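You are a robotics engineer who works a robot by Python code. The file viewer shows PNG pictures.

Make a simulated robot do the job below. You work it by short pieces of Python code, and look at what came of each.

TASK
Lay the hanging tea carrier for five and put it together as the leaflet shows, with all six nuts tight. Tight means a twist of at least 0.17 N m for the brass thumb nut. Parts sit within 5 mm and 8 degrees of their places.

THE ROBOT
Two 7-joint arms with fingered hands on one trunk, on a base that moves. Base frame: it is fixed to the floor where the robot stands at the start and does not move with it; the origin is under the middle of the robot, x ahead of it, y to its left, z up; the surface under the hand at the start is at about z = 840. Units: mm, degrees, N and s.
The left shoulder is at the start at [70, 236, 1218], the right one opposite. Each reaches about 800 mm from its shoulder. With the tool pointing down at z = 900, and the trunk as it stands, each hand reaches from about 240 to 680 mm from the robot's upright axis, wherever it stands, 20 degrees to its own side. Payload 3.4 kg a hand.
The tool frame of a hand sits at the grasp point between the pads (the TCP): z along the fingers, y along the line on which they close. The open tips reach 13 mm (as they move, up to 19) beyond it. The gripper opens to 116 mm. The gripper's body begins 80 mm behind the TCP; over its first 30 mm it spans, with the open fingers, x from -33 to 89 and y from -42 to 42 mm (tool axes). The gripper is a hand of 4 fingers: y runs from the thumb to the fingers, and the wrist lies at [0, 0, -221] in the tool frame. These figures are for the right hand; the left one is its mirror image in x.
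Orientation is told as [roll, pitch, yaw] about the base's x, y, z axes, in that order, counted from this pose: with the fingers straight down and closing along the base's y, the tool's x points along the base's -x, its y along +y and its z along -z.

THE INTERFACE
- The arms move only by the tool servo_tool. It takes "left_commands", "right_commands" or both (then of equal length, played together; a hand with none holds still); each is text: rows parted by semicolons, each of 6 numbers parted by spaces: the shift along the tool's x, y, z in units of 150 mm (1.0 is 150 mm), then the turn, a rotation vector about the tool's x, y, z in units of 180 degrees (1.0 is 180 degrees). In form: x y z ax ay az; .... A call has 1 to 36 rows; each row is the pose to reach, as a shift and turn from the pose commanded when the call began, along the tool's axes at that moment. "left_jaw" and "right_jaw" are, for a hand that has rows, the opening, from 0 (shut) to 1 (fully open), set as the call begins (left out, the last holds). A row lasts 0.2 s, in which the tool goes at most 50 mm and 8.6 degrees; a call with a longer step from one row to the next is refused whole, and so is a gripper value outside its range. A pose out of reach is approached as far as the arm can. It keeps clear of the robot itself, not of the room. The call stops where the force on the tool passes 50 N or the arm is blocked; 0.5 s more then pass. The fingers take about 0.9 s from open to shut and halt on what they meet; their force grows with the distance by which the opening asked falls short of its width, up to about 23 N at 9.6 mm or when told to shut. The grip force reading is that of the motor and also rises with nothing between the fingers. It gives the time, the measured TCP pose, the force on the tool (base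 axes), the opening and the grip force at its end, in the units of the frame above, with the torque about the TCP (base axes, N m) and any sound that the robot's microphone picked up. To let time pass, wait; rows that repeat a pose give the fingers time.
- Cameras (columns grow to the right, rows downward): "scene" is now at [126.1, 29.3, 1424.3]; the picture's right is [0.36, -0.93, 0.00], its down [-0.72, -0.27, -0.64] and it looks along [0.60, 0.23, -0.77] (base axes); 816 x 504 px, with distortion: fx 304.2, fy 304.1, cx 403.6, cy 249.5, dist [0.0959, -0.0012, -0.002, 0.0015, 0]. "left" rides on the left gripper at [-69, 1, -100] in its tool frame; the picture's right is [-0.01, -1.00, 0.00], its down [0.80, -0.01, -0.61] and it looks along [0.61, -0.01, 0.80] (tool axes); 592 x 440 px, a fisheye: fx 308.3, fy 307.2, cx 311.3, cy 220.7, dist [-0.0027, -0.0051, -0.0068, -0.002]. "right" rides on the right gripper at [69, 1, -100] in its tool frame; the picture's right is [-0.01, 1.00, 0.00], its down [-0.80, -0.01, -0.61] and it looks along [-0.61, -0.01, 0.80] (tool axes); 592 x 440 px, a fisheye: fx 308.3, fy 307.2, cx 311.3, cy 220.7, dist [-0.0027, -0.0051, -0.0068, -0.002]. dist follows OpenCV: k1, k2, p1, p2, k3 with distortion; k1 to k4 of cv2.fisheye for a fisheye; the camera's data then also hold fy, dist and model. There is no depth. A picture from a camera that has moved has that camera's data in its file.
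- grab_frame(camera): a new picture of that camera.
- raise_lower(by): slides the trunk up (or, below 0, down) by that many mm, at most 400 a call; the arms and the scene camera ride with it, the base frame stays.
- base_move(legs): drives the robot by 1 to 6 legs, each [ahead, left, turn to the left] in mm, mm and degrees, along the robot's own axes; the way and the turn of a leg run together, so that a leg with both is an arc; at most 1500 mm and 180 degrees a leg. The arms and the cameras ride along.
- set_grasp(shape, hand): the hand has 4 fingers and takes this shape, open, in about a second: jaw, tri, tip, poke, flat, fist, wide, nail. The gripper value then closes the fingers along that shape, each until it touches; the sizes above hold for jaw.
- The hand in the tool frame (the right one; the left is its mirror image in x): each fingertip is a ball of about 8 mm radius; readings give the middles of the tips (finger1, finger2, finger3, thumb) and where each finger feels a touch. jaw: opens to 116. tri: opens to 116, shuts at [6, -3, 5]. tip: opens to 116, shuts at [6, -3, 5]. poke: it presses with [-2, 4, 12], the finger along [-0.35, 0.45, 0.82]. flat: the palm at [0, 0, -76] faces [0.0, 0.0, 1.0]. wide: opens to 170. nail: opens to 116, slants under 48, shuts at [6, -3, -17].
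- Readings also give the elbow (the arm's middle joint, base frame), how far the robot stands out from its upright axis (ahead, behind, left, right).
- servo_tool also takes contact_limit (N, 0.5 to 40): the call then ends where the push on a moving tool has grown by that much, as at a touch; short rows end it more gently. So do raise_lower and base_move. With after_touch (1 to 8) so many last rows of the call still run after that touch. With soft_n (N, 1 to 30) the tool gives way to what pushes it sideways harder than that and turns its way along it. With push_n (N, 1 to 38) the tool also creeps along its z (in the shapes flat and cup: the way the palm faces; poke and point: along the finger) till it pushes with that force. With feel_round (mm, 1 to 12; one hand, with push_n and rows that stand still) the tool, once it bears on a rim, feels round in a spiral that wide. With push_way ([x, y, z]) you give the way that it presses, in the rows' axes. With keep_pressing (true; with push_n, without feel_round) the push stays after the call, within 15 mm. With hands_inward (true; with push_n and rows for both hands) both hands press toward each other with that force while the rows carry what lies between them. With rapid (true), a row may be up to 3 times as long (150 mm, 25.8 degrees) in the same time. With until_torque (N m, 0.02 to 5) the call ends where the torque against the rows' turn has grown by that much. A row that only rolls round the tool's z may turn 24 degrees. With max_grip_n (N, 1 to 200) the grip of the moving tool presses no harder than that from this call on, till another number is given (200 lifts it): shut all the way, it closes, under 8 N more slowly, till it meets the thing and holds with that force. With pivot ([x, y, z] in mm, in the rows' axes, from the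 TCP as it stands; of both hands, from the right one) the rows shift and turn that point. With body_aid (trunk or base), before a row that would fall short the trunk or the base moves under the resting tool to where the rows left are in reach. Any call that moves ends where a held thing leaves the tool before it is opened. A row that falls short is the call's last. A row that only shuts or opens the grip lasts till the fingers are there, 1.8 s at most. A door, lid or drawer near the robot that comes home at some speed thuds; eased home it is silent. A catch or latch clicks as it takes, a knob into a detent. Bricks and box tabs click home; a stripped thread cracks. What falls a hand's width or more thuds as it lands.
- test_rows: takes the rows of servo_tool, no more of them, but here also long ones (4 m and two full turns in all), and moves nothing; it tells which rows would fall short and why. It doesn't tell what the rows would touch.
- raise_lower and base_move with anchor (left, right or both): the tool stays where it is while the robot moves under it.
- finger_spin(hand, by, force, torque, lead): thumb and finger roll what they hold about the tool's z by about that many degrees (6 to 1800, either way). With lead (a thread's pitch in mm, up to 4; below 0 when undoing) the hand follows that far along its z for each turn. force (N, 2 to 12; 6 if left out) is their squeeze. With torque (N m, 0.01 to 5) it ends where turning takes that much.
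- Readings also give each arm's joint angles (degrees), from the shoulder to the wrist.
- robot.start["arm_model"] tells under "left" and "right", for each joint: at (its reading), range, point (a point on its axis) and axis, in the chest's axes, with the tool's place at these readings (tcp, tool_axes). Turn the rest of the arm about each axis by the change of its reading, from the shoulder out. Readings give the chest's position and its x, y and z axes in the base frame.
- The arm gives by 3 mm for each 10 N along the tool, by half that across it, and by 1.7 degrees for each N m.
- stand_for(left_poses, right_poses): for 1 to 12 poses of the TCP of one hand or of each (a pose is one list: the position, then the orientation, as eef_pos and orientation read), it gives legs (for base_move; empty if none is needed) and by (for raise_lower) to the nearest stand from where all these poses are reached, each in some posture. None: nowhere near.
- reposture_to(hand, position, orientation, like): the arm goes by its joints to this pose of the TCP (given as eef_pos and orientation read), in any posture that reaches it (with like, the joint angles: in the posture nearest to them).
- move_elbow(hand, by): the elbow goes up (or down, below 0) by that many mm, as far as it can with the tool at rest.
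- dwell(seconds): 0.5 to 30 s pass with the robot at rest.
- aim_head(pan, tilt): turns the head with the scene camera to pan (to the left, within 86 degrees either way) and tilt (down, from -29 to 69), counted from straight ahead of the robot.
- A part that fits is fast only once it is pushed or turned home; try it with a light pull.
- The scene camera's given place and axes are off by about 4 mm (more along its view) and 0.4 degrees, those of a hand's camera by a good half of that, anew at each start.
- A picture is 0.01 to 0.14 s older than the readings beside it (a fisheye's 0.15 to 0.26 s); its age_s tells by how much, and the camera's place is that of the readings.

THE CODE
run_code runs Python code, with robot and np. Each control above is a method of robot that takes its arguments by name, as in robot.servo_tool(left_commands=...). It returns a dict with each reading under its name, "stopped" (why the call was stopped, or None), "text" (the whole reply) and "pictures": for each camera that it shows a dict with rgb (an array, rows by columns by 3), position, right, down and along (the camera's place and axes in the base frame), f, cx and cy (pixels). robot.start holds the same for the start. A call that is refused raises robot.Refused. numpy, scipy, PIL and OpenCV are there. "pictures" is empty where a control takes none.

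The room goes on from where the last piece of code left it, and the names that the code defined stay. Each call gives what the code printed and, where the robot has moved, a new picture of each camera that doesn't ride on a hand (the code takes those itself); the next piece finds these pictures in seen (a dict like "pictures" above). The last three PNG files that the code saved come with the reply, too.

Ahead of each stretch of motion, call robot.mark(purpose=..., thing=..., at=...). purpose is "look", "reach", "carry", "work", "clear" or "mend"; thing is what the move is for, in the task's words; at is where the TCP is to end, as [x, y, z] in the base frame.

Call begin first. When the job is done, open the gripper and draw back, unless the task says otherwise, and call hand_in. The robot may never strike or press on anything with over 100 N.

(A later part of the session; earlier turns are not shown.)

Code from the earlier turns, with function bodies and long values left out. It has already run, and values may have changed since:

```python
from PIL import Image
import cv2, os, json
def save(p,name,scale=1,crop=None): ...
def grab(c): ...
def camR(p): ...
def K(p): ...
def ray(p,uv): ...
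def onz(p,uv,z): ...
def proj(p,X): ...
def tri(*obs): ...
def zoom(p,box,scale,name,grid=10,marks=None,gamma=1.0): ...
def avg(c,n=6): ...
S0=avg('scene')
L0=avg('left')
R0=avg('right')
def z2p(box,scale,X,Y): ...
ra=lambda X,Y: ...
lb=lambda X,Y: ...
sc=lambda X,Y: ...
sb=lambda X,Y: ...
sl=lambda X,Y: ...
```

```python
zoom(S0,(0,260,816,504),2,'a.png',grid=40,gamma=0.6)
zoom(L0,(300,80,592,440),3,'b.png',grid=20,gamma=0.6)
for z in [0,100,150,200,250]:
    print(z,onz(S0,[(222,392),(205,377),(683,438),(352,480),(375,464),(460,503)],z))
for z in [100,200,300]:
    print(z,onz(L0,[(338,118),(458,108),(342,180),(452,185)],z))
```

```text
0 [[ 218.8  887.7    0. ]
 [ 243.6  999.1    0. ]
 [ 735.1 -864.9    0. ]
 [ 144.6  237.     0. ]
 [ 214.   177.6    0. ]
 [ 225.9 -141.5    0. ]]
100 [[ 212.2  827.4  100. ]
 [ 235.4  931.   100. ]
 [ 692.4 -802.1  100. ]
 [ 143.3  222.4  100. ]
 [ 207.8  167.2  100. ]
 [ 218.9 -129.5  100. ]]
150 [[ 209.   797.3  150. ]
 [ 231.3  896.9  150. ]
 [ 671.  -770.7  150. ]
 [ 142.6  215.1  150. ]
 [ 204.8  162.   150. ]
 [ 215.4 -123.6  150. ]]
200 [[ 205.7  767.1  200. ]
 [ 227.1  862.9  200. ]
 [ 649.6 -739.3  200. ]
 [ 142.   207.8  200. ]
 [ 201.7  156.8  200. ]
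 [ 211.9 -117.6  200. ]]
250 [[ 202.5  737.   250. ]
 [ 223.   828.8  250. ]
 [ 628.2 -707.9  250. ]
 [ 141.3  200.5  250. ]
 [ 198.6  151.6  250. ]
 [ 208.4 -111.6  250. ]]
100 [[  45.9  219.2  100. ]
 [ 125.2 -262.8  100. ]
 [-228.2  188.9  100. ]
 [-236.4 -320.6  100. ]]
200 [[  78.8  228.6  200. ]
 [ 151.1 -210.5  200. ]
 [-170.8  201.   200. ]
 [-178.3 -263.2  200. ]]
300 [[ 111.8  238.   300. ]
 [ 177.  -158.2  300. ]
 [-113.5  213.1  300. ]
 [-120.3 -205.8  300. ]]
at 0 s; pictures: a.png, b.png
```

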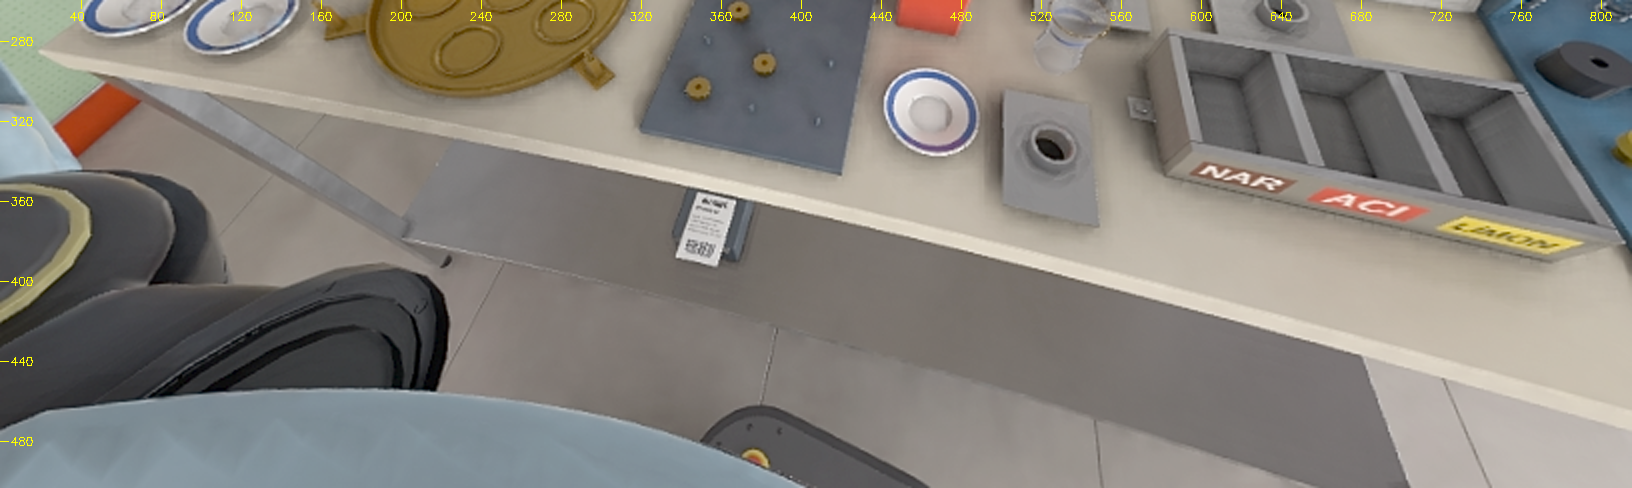

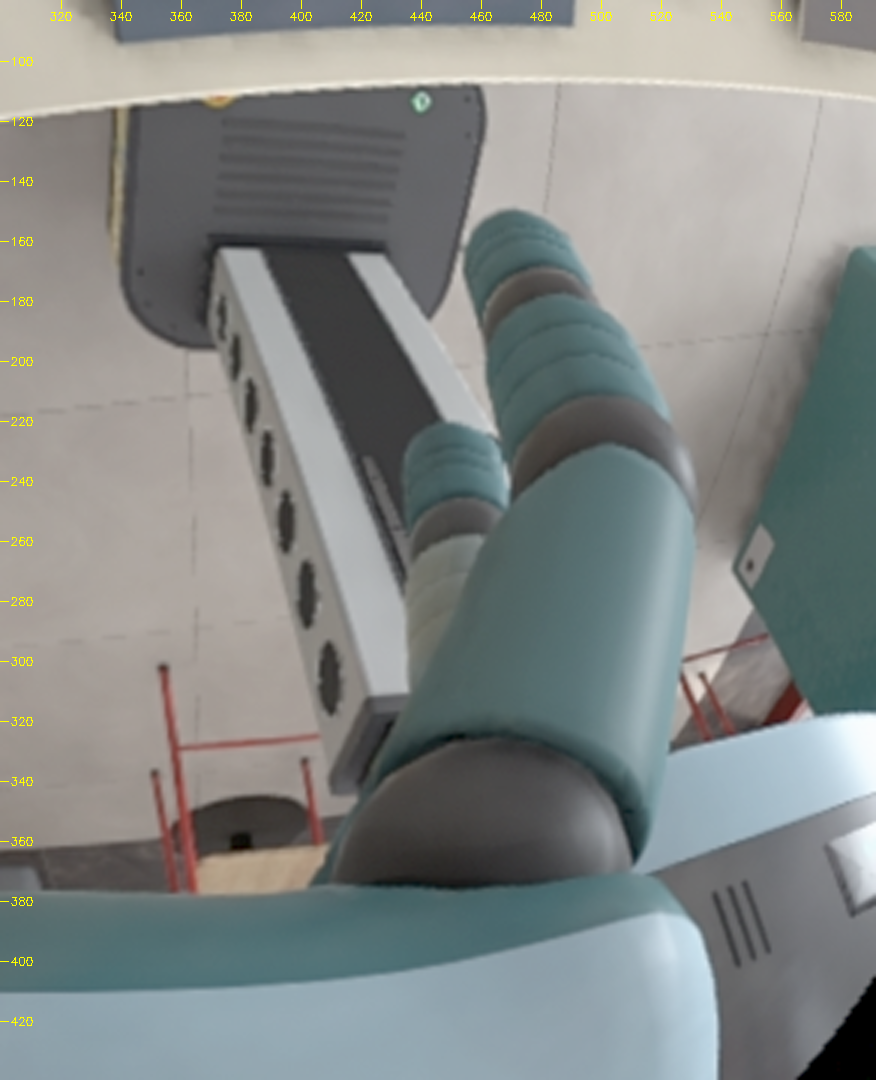

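```python
robot.mark(purpose='reach',thing='the tea carrier tray and its leaflet',at=[440,510,1152])
r=robot.base_move(legs=[[0,470,8]])
print(r['text'])
S1=avg('scene'); R1=avg('right'); L1=avg('left')
save(S1,'a.png',2); save(R1,'b.png',2); save(L1,'c.png',2)
```

```text
time: 3.5
left_eef_pos: [261.6, 843.9, 1124.1]
left_orientation: [-0.1, 0.0, 8.5]
left_ft_force: [0.8, 0.0, -0.7]
left_wrist_torque: [-0.04, -0.01, 0.02]
left_grip_width: 116.0
left_finger_force: 0.0
left_shape: jaw
left_fingertips: [[-19.4, 65.7, 4.6], [19.1, 66.1, 5.3], [19.3, -66.0, 4.5], [-19.7, -65.4, 5.0]]
left_joint angles: [64.8, 80.0, -37.1, 125.8, -76.3, 115.0, -43.1]
left_elbow: [25.9, 991.2, 1210.8]
right_eef_pos: [438.3, 513.5, 1152.8]
right_orientation: [-0.2, 0.1, 8.6]
right_ft_force: [-0.3, -0.1, -0.4]
right_wrist_torque: [0.0, 0.02, 0.04]
right_grip_width: 116.0
right_finger_force: 0.0
right_shape: jaw
right_fingertips: [[18.6, 66.5, 5.6], [-18.8, 66.0, 5.0], [-18.7, -65.9, 5.5], [18.5, -66.3, 4.4]]
right_joint angles: [93.3, 12.8, -65.6, 80.3, 88.8, -115.3, -22.1]
right_elbow: [344.2, 251.3, 1246.2]
trunk travel left (down, up): [-725.0, 215.0]
robot x, y, heading: [-34.4, 467.8, 8.5]
stands out: [521.0, 263.0, 575.0, 342.0]
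chest position: [-31.3, 472.3, 1217.4]
chest axes: [[0.9891, 0.1473, -0.0026], [-0.1473, 0.9891, -0.0018], [0.0023, 0.0022, 1.0]]
head pan, tilt: [20.8, 50.3]
at 4 s; pictures: scene, a.png, b.png, c.png
```

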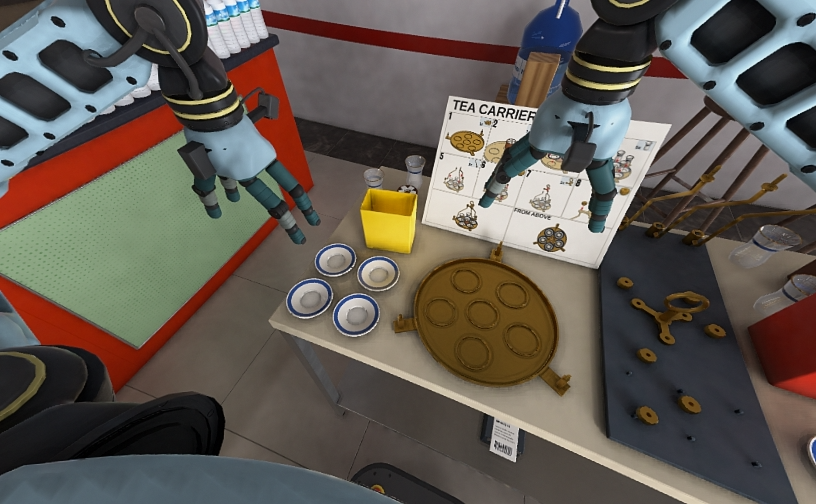

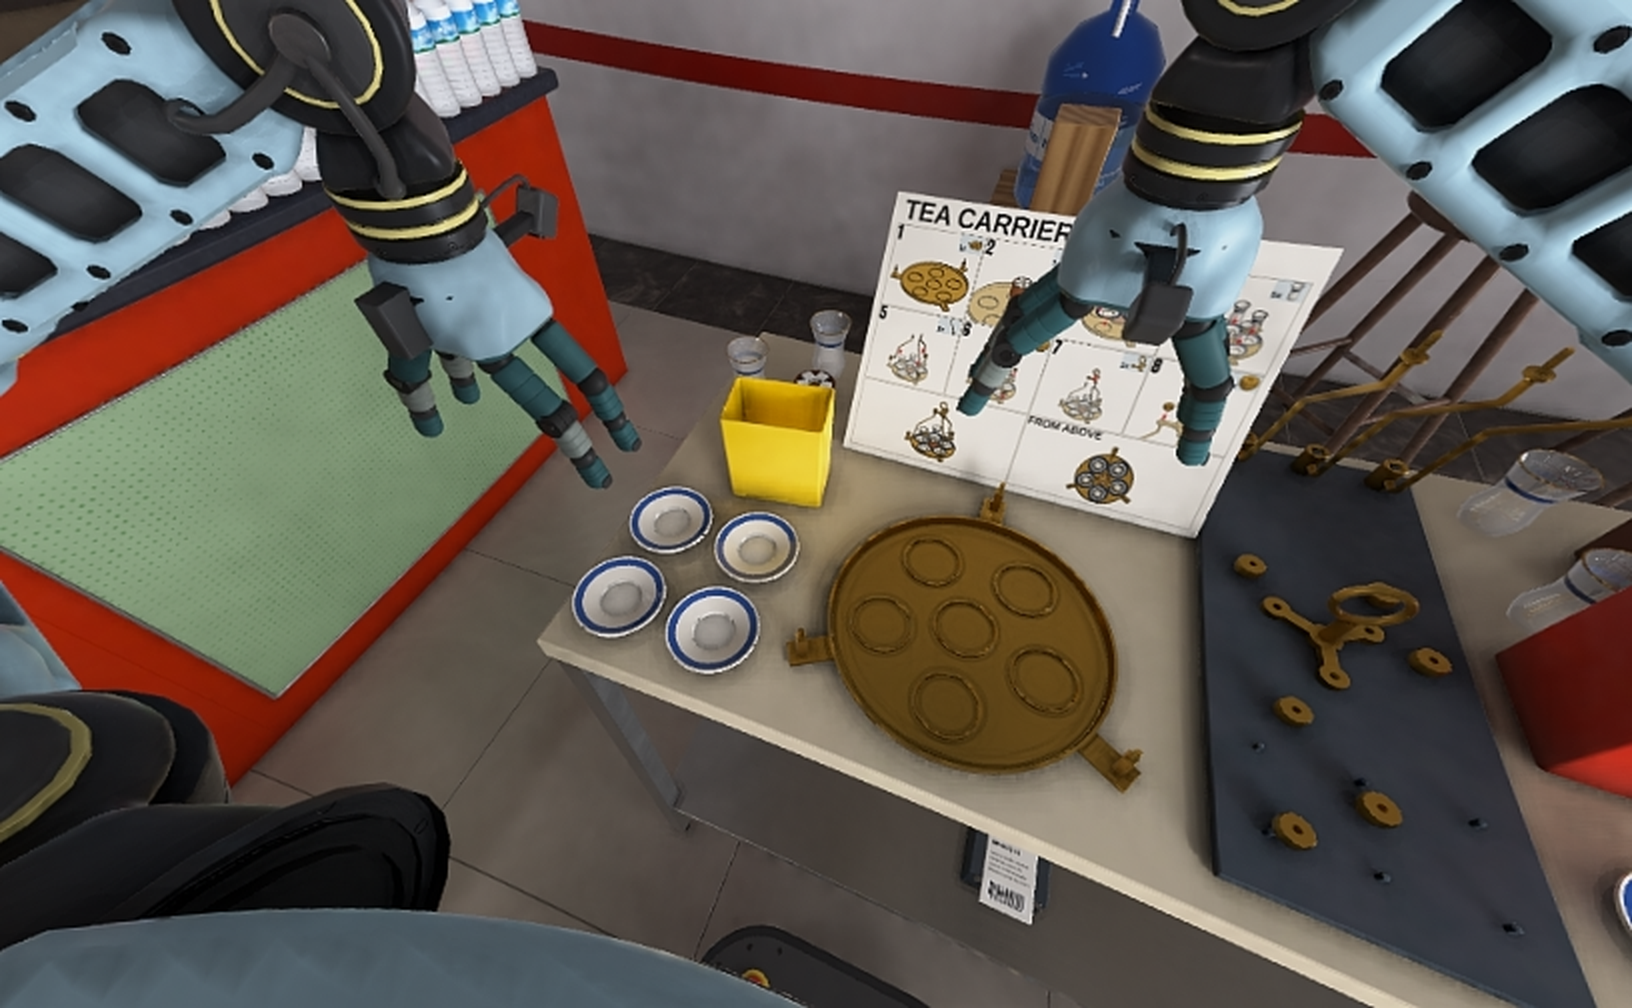

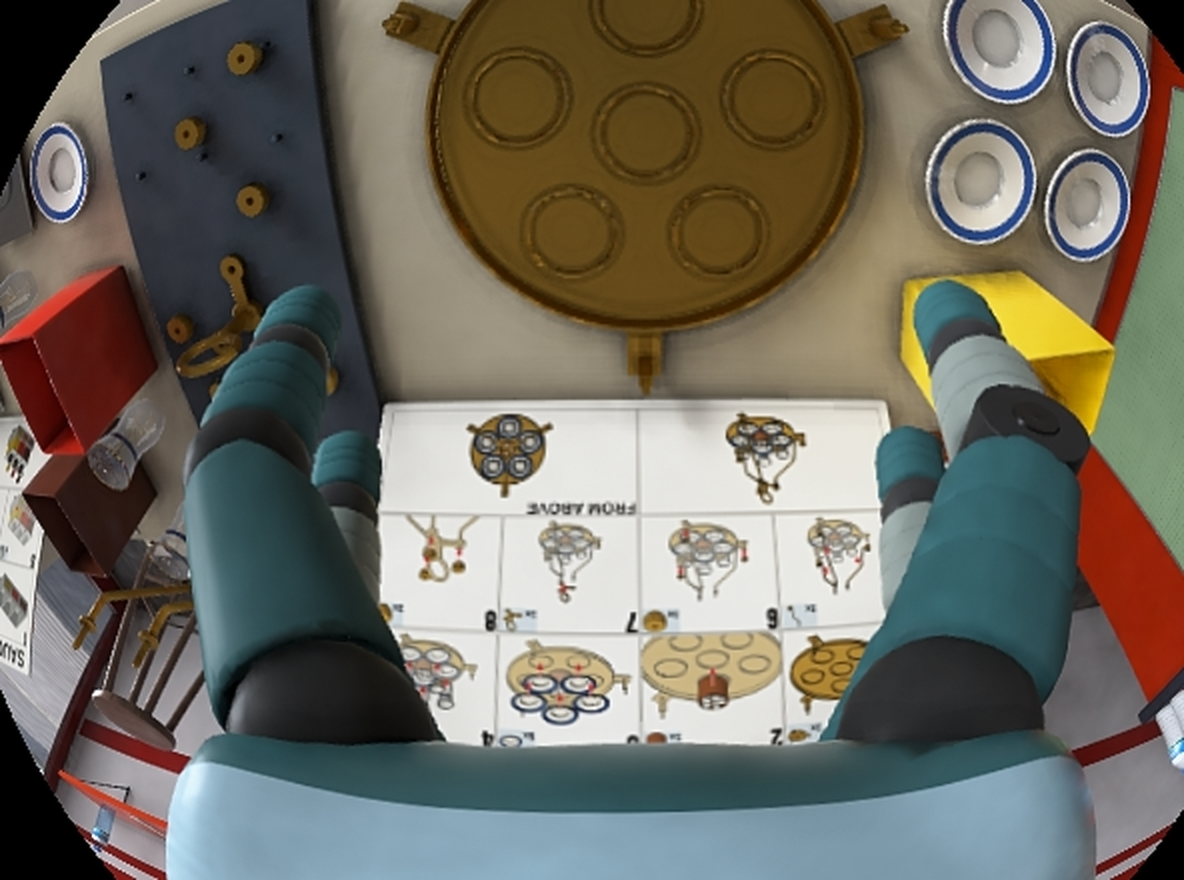

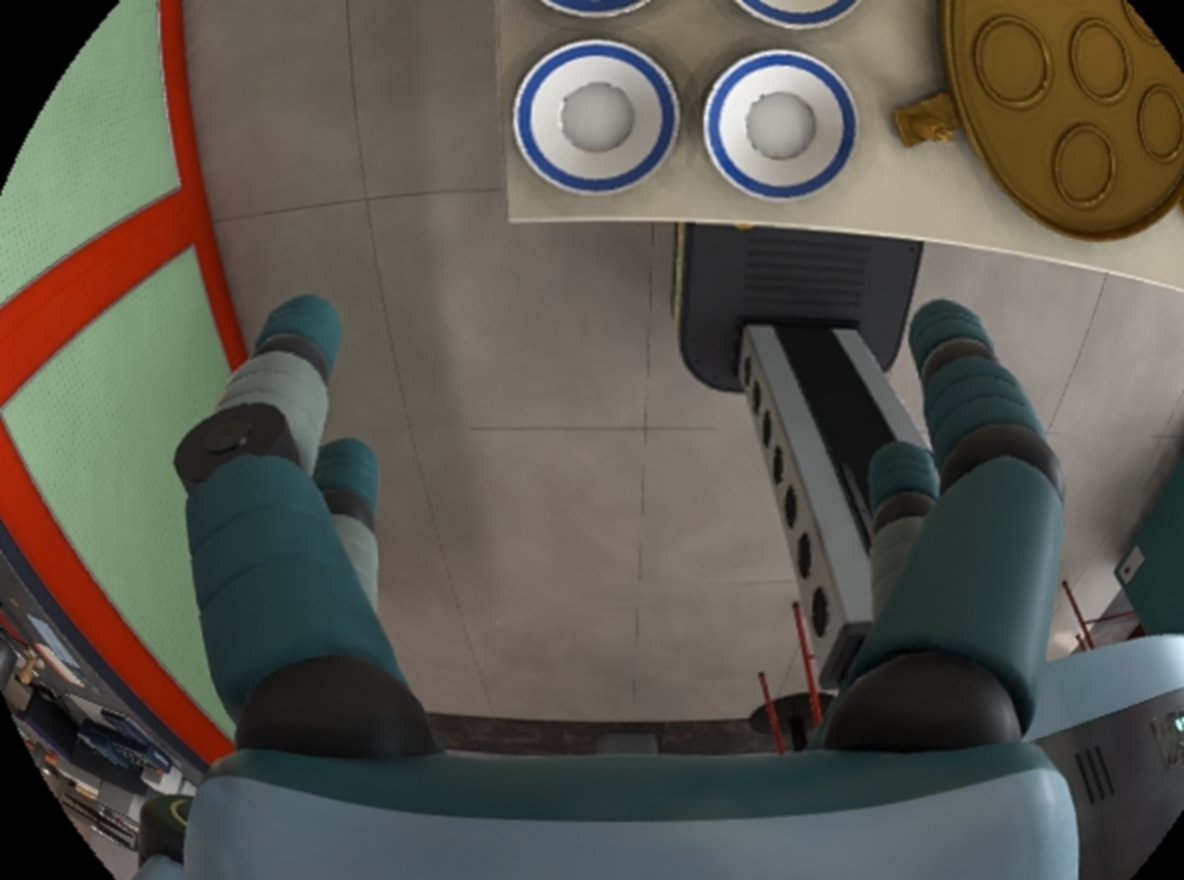

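```python
h=lambda X,Y:(X/2-0.25,Y/2-0.25)
BL,e1=tri((S1,h(843,447)),(R1,h(886,401))); BR,e2=tri((S1,h(1198,537)),(R1,h(384,404)))
TR,e3=tri((S1,h(1343,249)),(S0,z2p((210,55),7,1162,212)))
print(BL,e1,BR,e2,TR,e3)
def rect(p,O,U,V,W,H,s):
    u,v=np.meshgrid(np.arange(int(W*s))/s,np.arange(int(H*s))/s)
    X=O+u[...,None]*U+v[...,None]*V
    m=proj(p,X.reshape(-1,3)).reshape(u.shape+(2,)).astype(np.float32)
    return cv2.remap(np.asarray(p['rgb']).astype(np.float32),m[...,0],m[...,1],cv2.INTER_LANCZOS4).clip(0,255).astype(np.uint8)
U=(BR-BL); W=np.linalg.norm(U); U/=W; V=BR-TR; H=np.linalg.norm(V); V/=H
LEAF=(BL-V*H,U,V,W,H)
print(LEAF)
Image.fromarray(rect(R1,*LEAF,4)).save('a.png'); Image.fromarray(rect(S1,*LEAF,4)).save('b.png')
zoom(S1,(350,145,450,265),9,'c.png')
```

```text
[598.4 753.6 853.4] [1.6 1.6] [667.4 342.4 846.2] [2.5 2.5] [ 819.2  364.  1103.3] [0.1 0.1]
(array([ 750.3,  775.2, 1110.5]), array([ 0.2, -1. , -0. ]), array([-0.5, -0.1, -0.9]), np.float64(417.0117632571778), np.float64(299.3301531996622))
at 4 s; pictures: a.png, b.png, c.png
```

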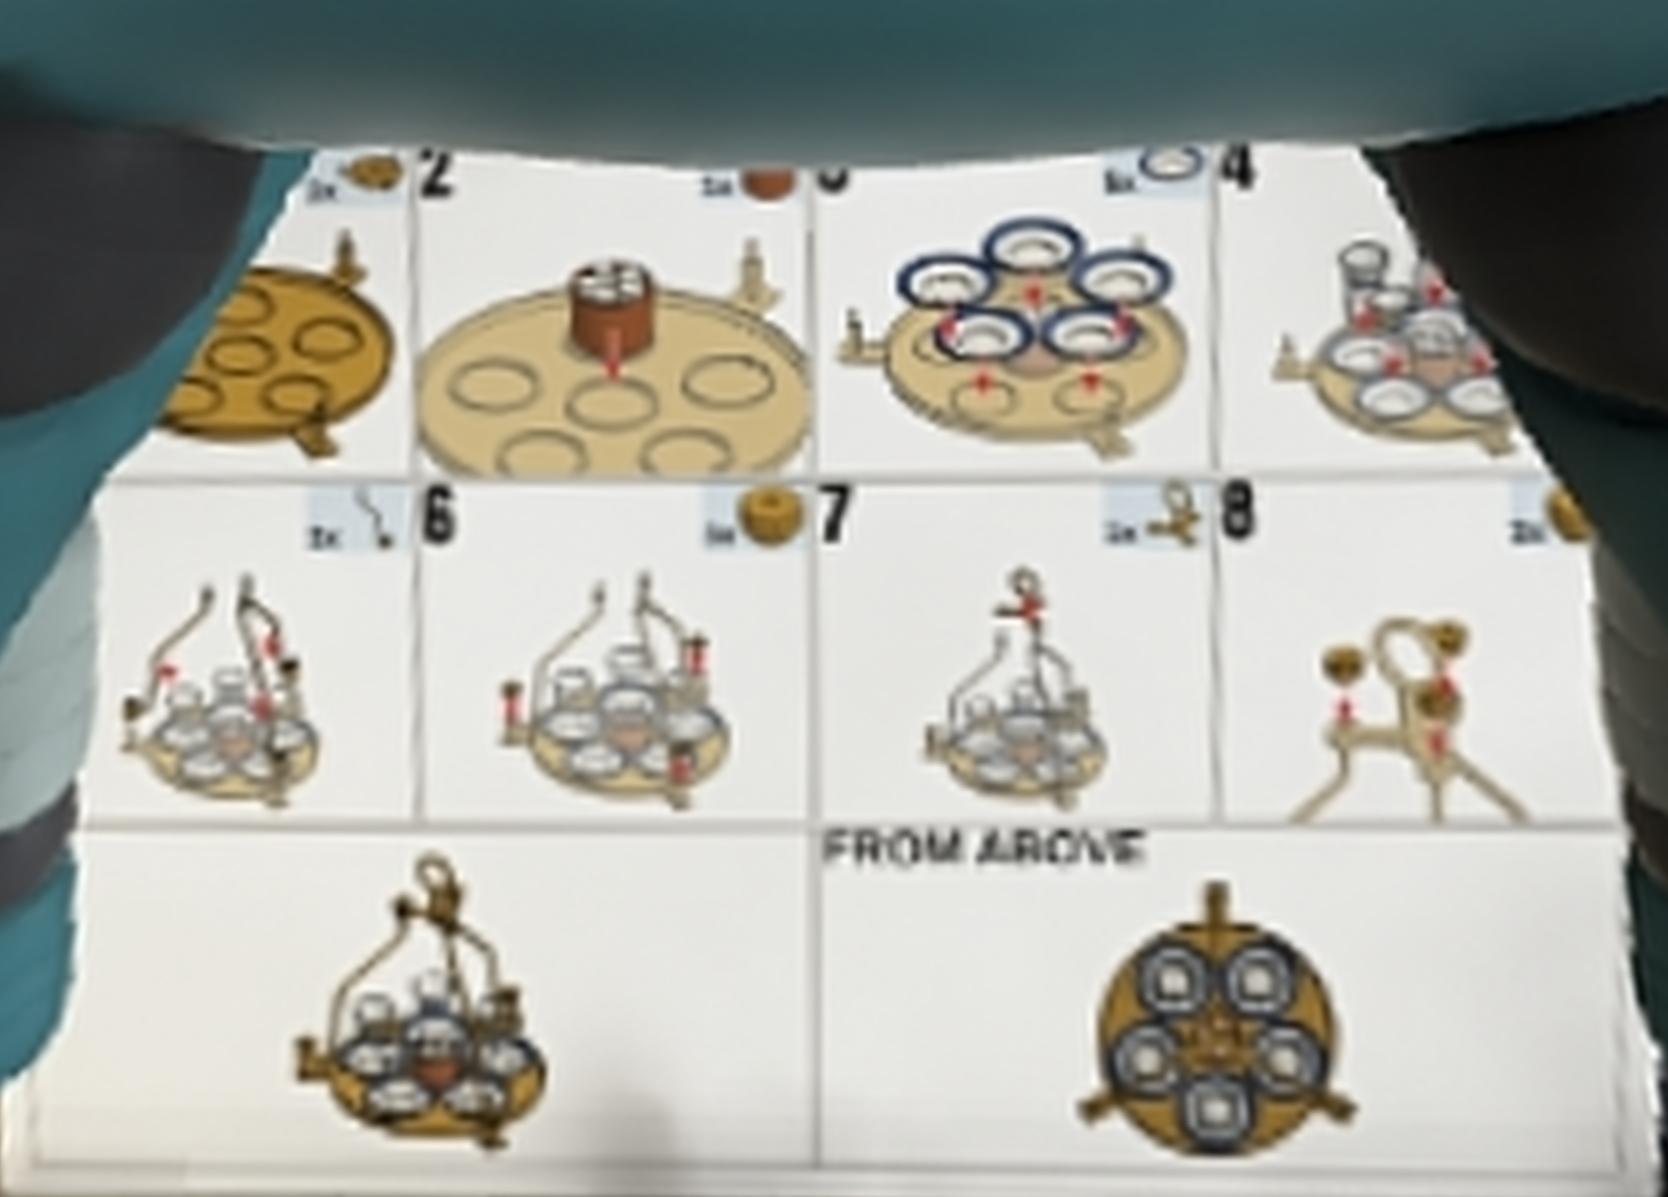

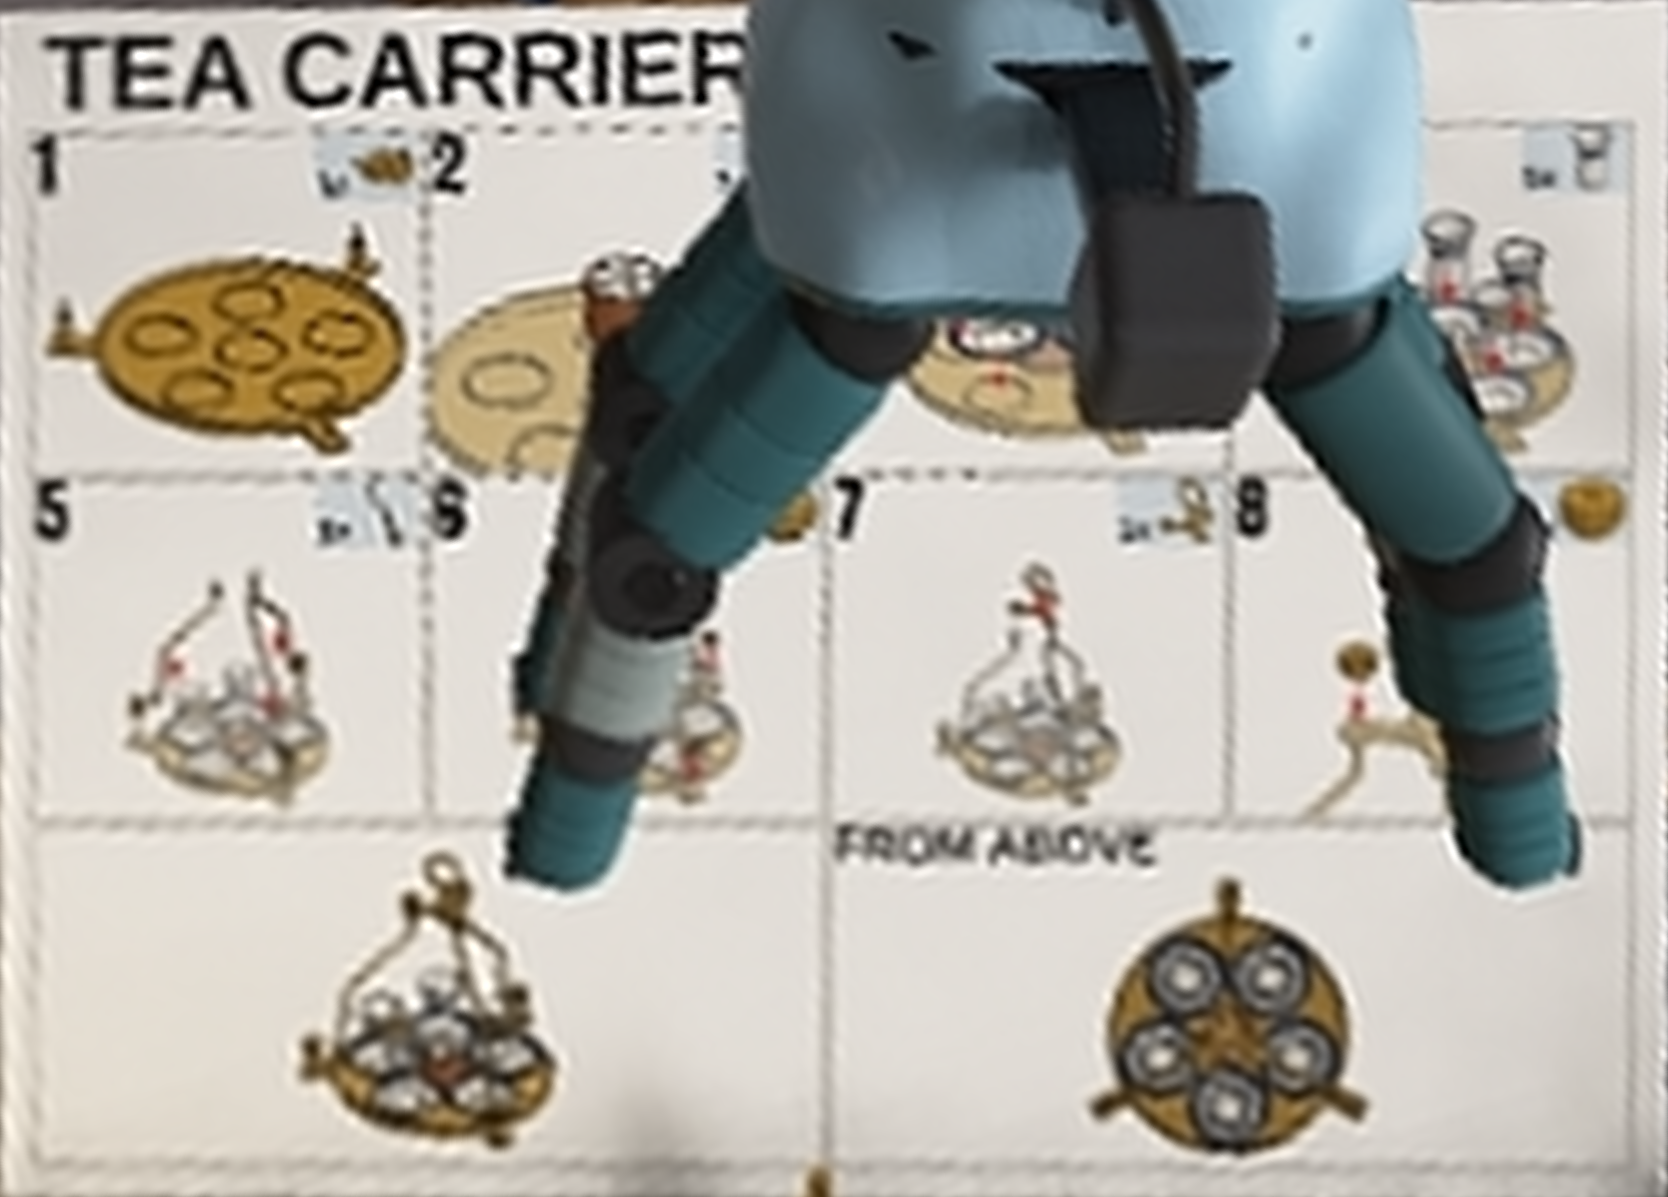

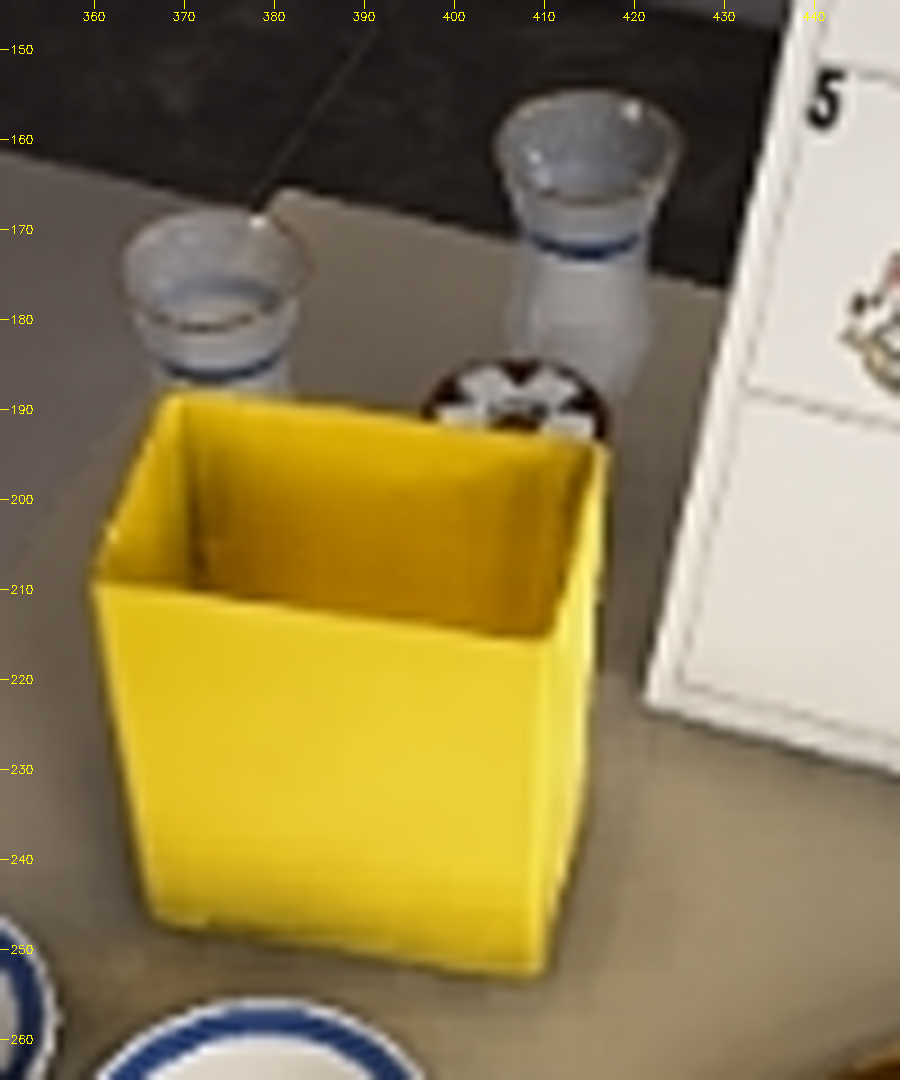

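```python
c1=lambda X,Y: z2p((350,145),9,X,Y)
print('glassL1',tri((S1,c1(214,268)),(S0,sl(742,70))))
print('glassL2',onz(S1,c1(588,146),932))
for z in (880,890,900): print('bowl',onz(S1,[c1(517,410),c1(425,410),c1(610,412)],z))
print('bin', tri((S1,c1(93,578)),(S0,sl(510,203))), tri((S1,c1(550,640)),(S0,sl(778,220))), tri((S1,c1(166,394)),(S0,sl(605,114))), onz(S1,c1(608,448),980))
print('binbot', onz(S1,[c1(150,920),c1(540,978)],843))
print('table corners',onz(S1,[c1(280,188),h(538,640)],843))
zoom(S1,(380,230,590,410),7,'a.png',grid=10,gamma=0.8)
zoom(R1,(180,0,470,210),5,'b.png',grid=20,gamma=0.8)
zoom(S1,(600,160,816,460),5,'c.png',grid=20,gamma=0.8)
```

```text
glassL1 (array([632.8, 917.5, 924.1]), array([0.7, 0.7]))
glassL2 [728.9 844.2 932. ]
bowl [[666.8 833.8 880. ]
 [653.  858.4 880. ]
 [679.9 808.6 880. ]]
bowl [[656.1 828.1 890. ]
 [642.6 852.1 890. ]
 [668.9 803.3 890. ]]
bowl [[645.4 822.3 900. ]
 [632.2 845.9 900. ]
 [658.  797.9 900. ]]
bin (array([467.2, 841.6, 968.4]), array([0.1, 0.1])) (array([503.1, 735.5, 967.5]), array([0.5, 0.5])) (array([535.4, 865.5, 967.1]), array([0.5, 0.5])) [558.4 749.4 980. ]
binbot [[466.1 838.7 843. ]
 [501.  734.6 843. ]]
table corners [[770.  986.1 843. ]
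 [206.2 902.  843. ]]
at 4 s; pictures: a.png, b.png, c.png
```

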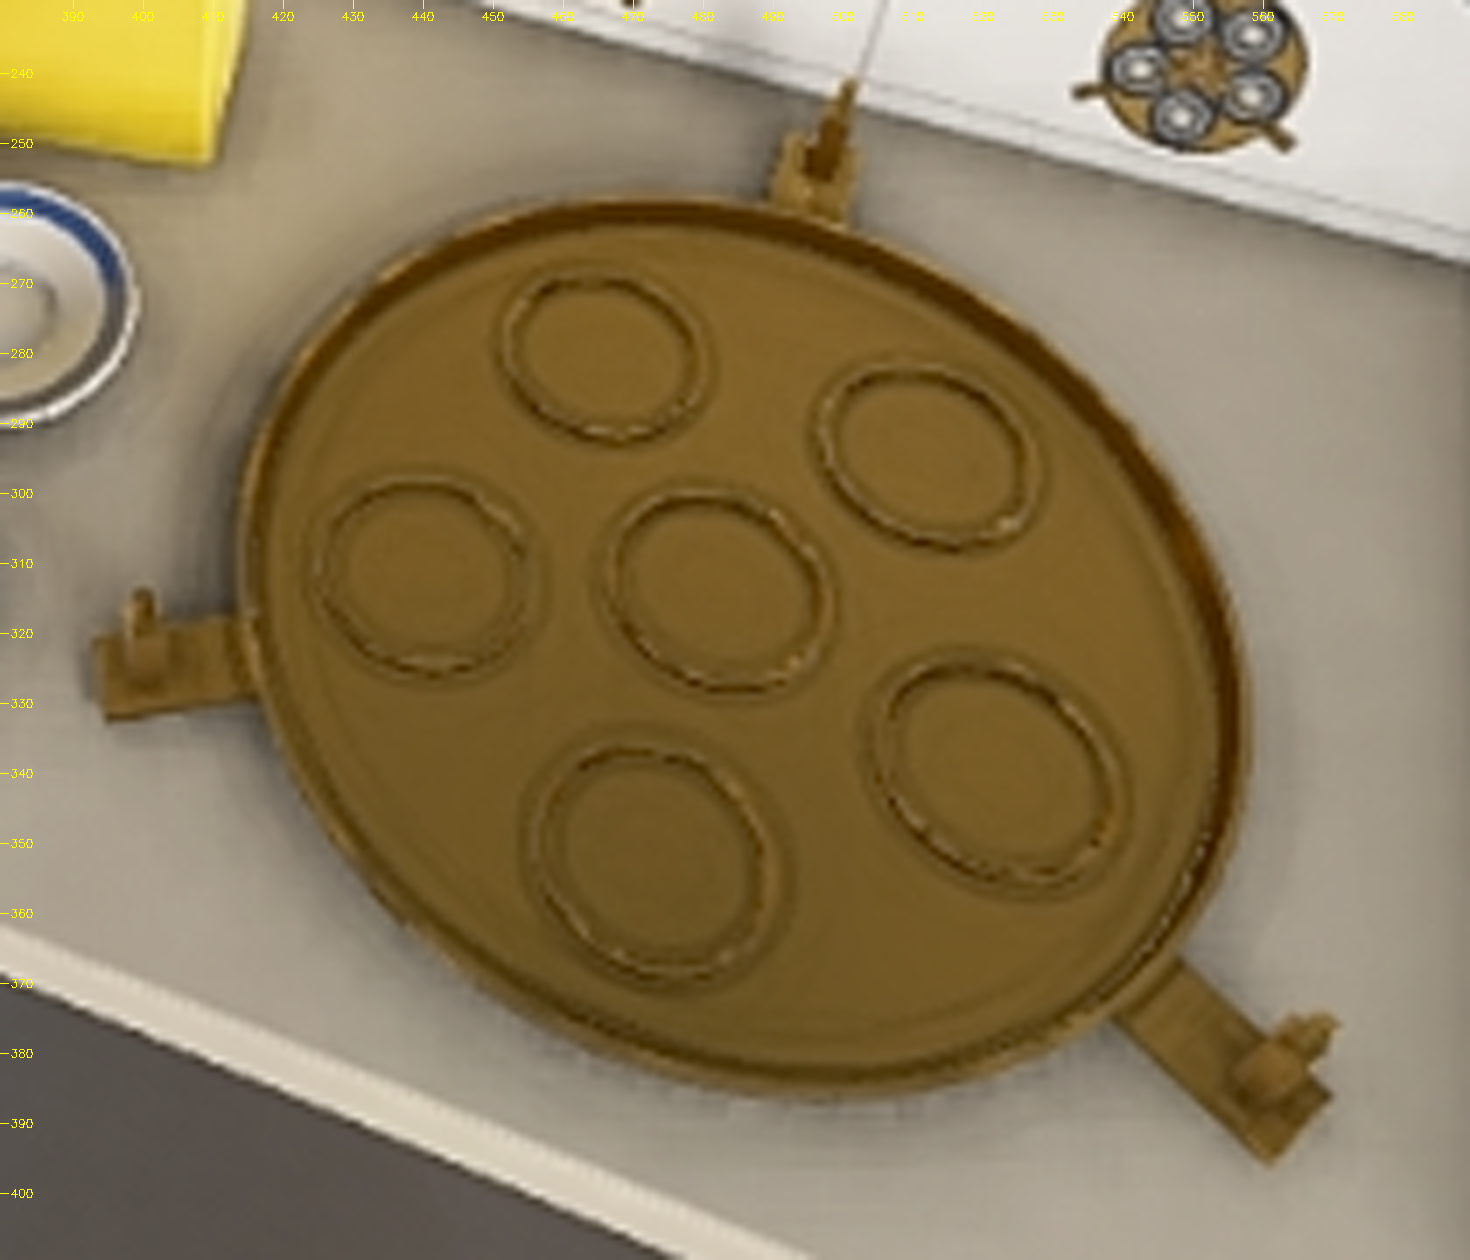

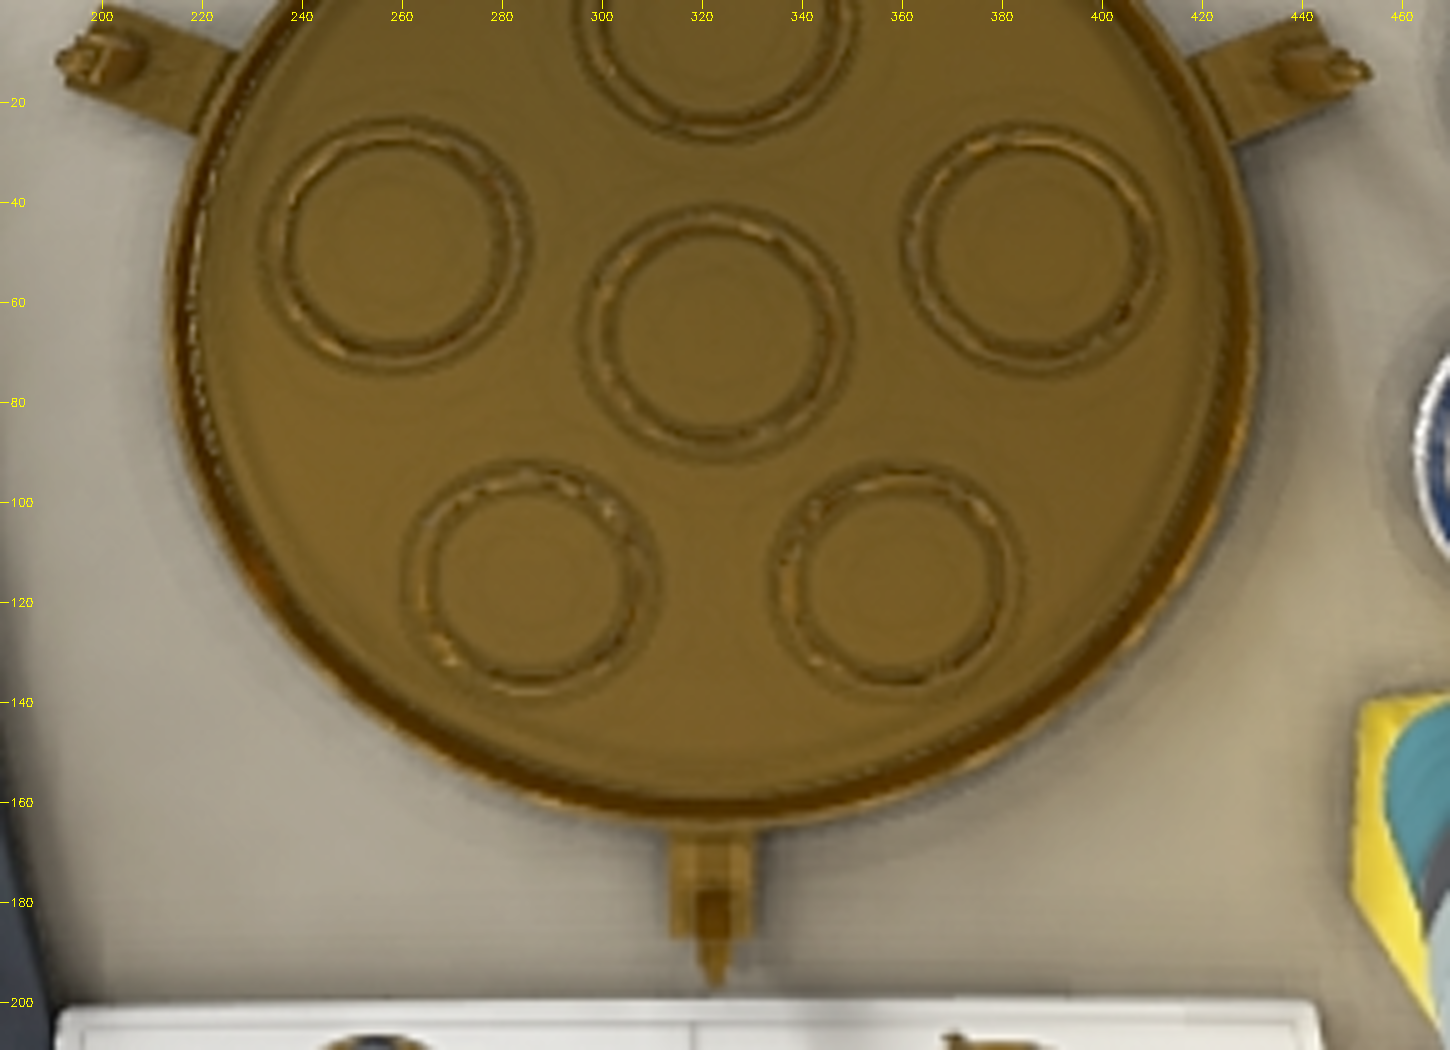

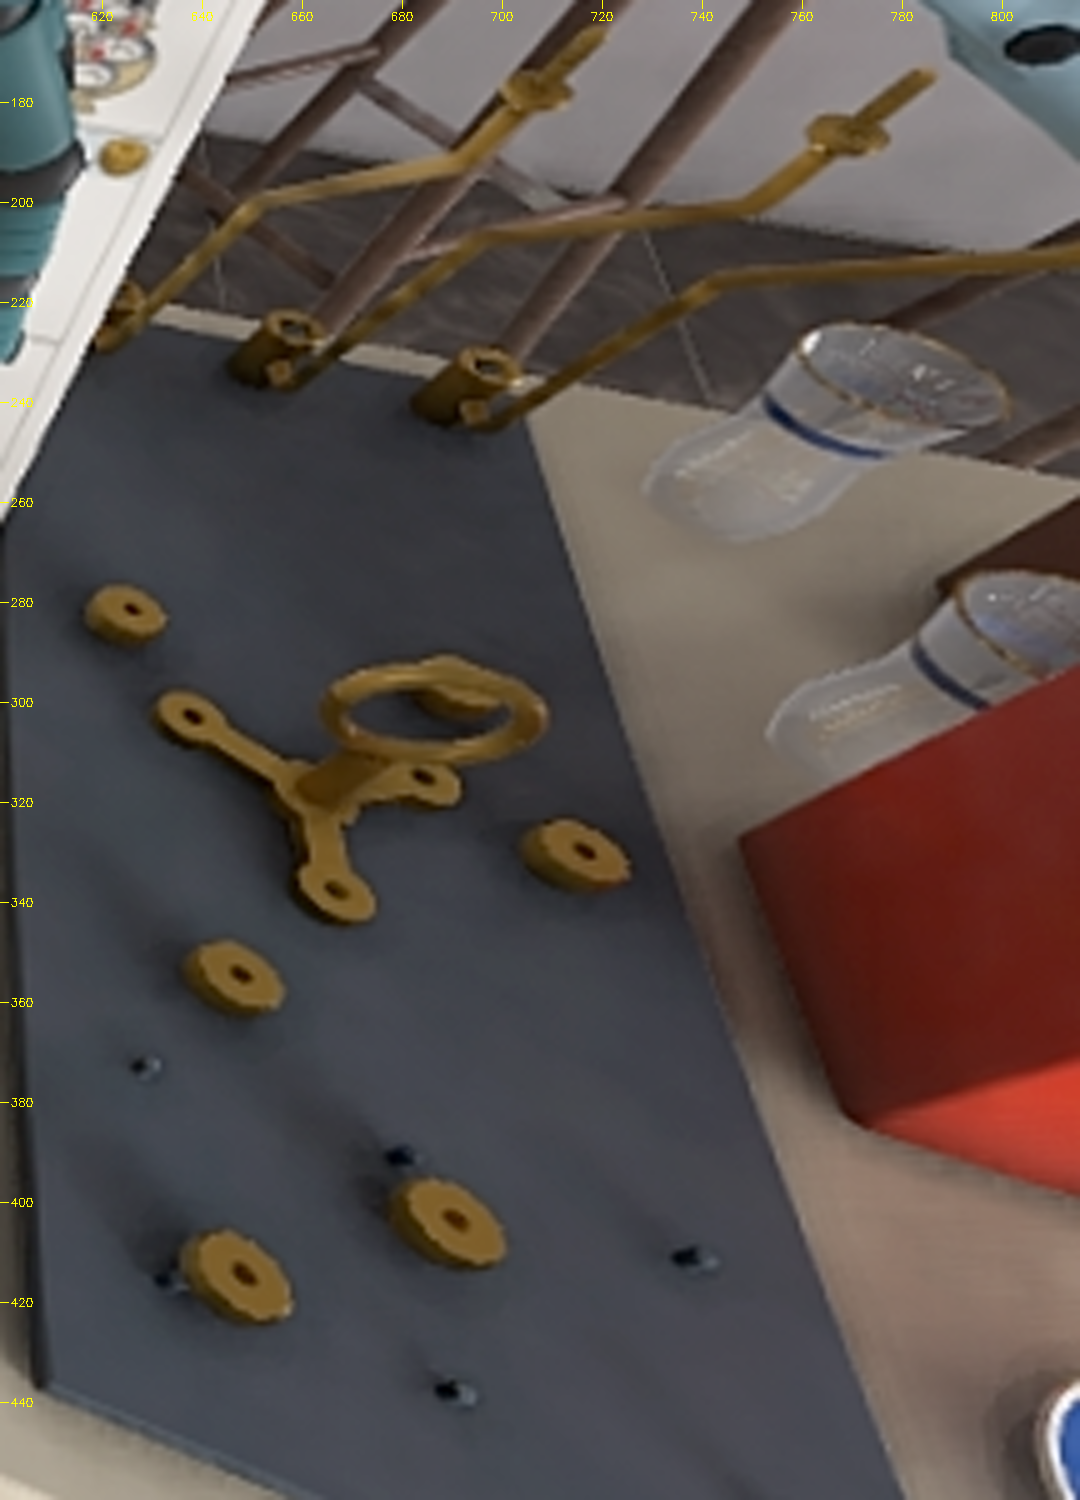

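```python
zoom(S1,(300,370,520,504),6,'a.png',grid=20,gamma=0.6)
zoom(S0,(180,340,480,504),5,'b.png',grid=20,gamma=0.6)
zoom(S0,(360,100,460,200),12,'c.png',grid=10,gamma=0.7)
```

```text
at 4 s; pictures: a.png, b.png, c.png
```

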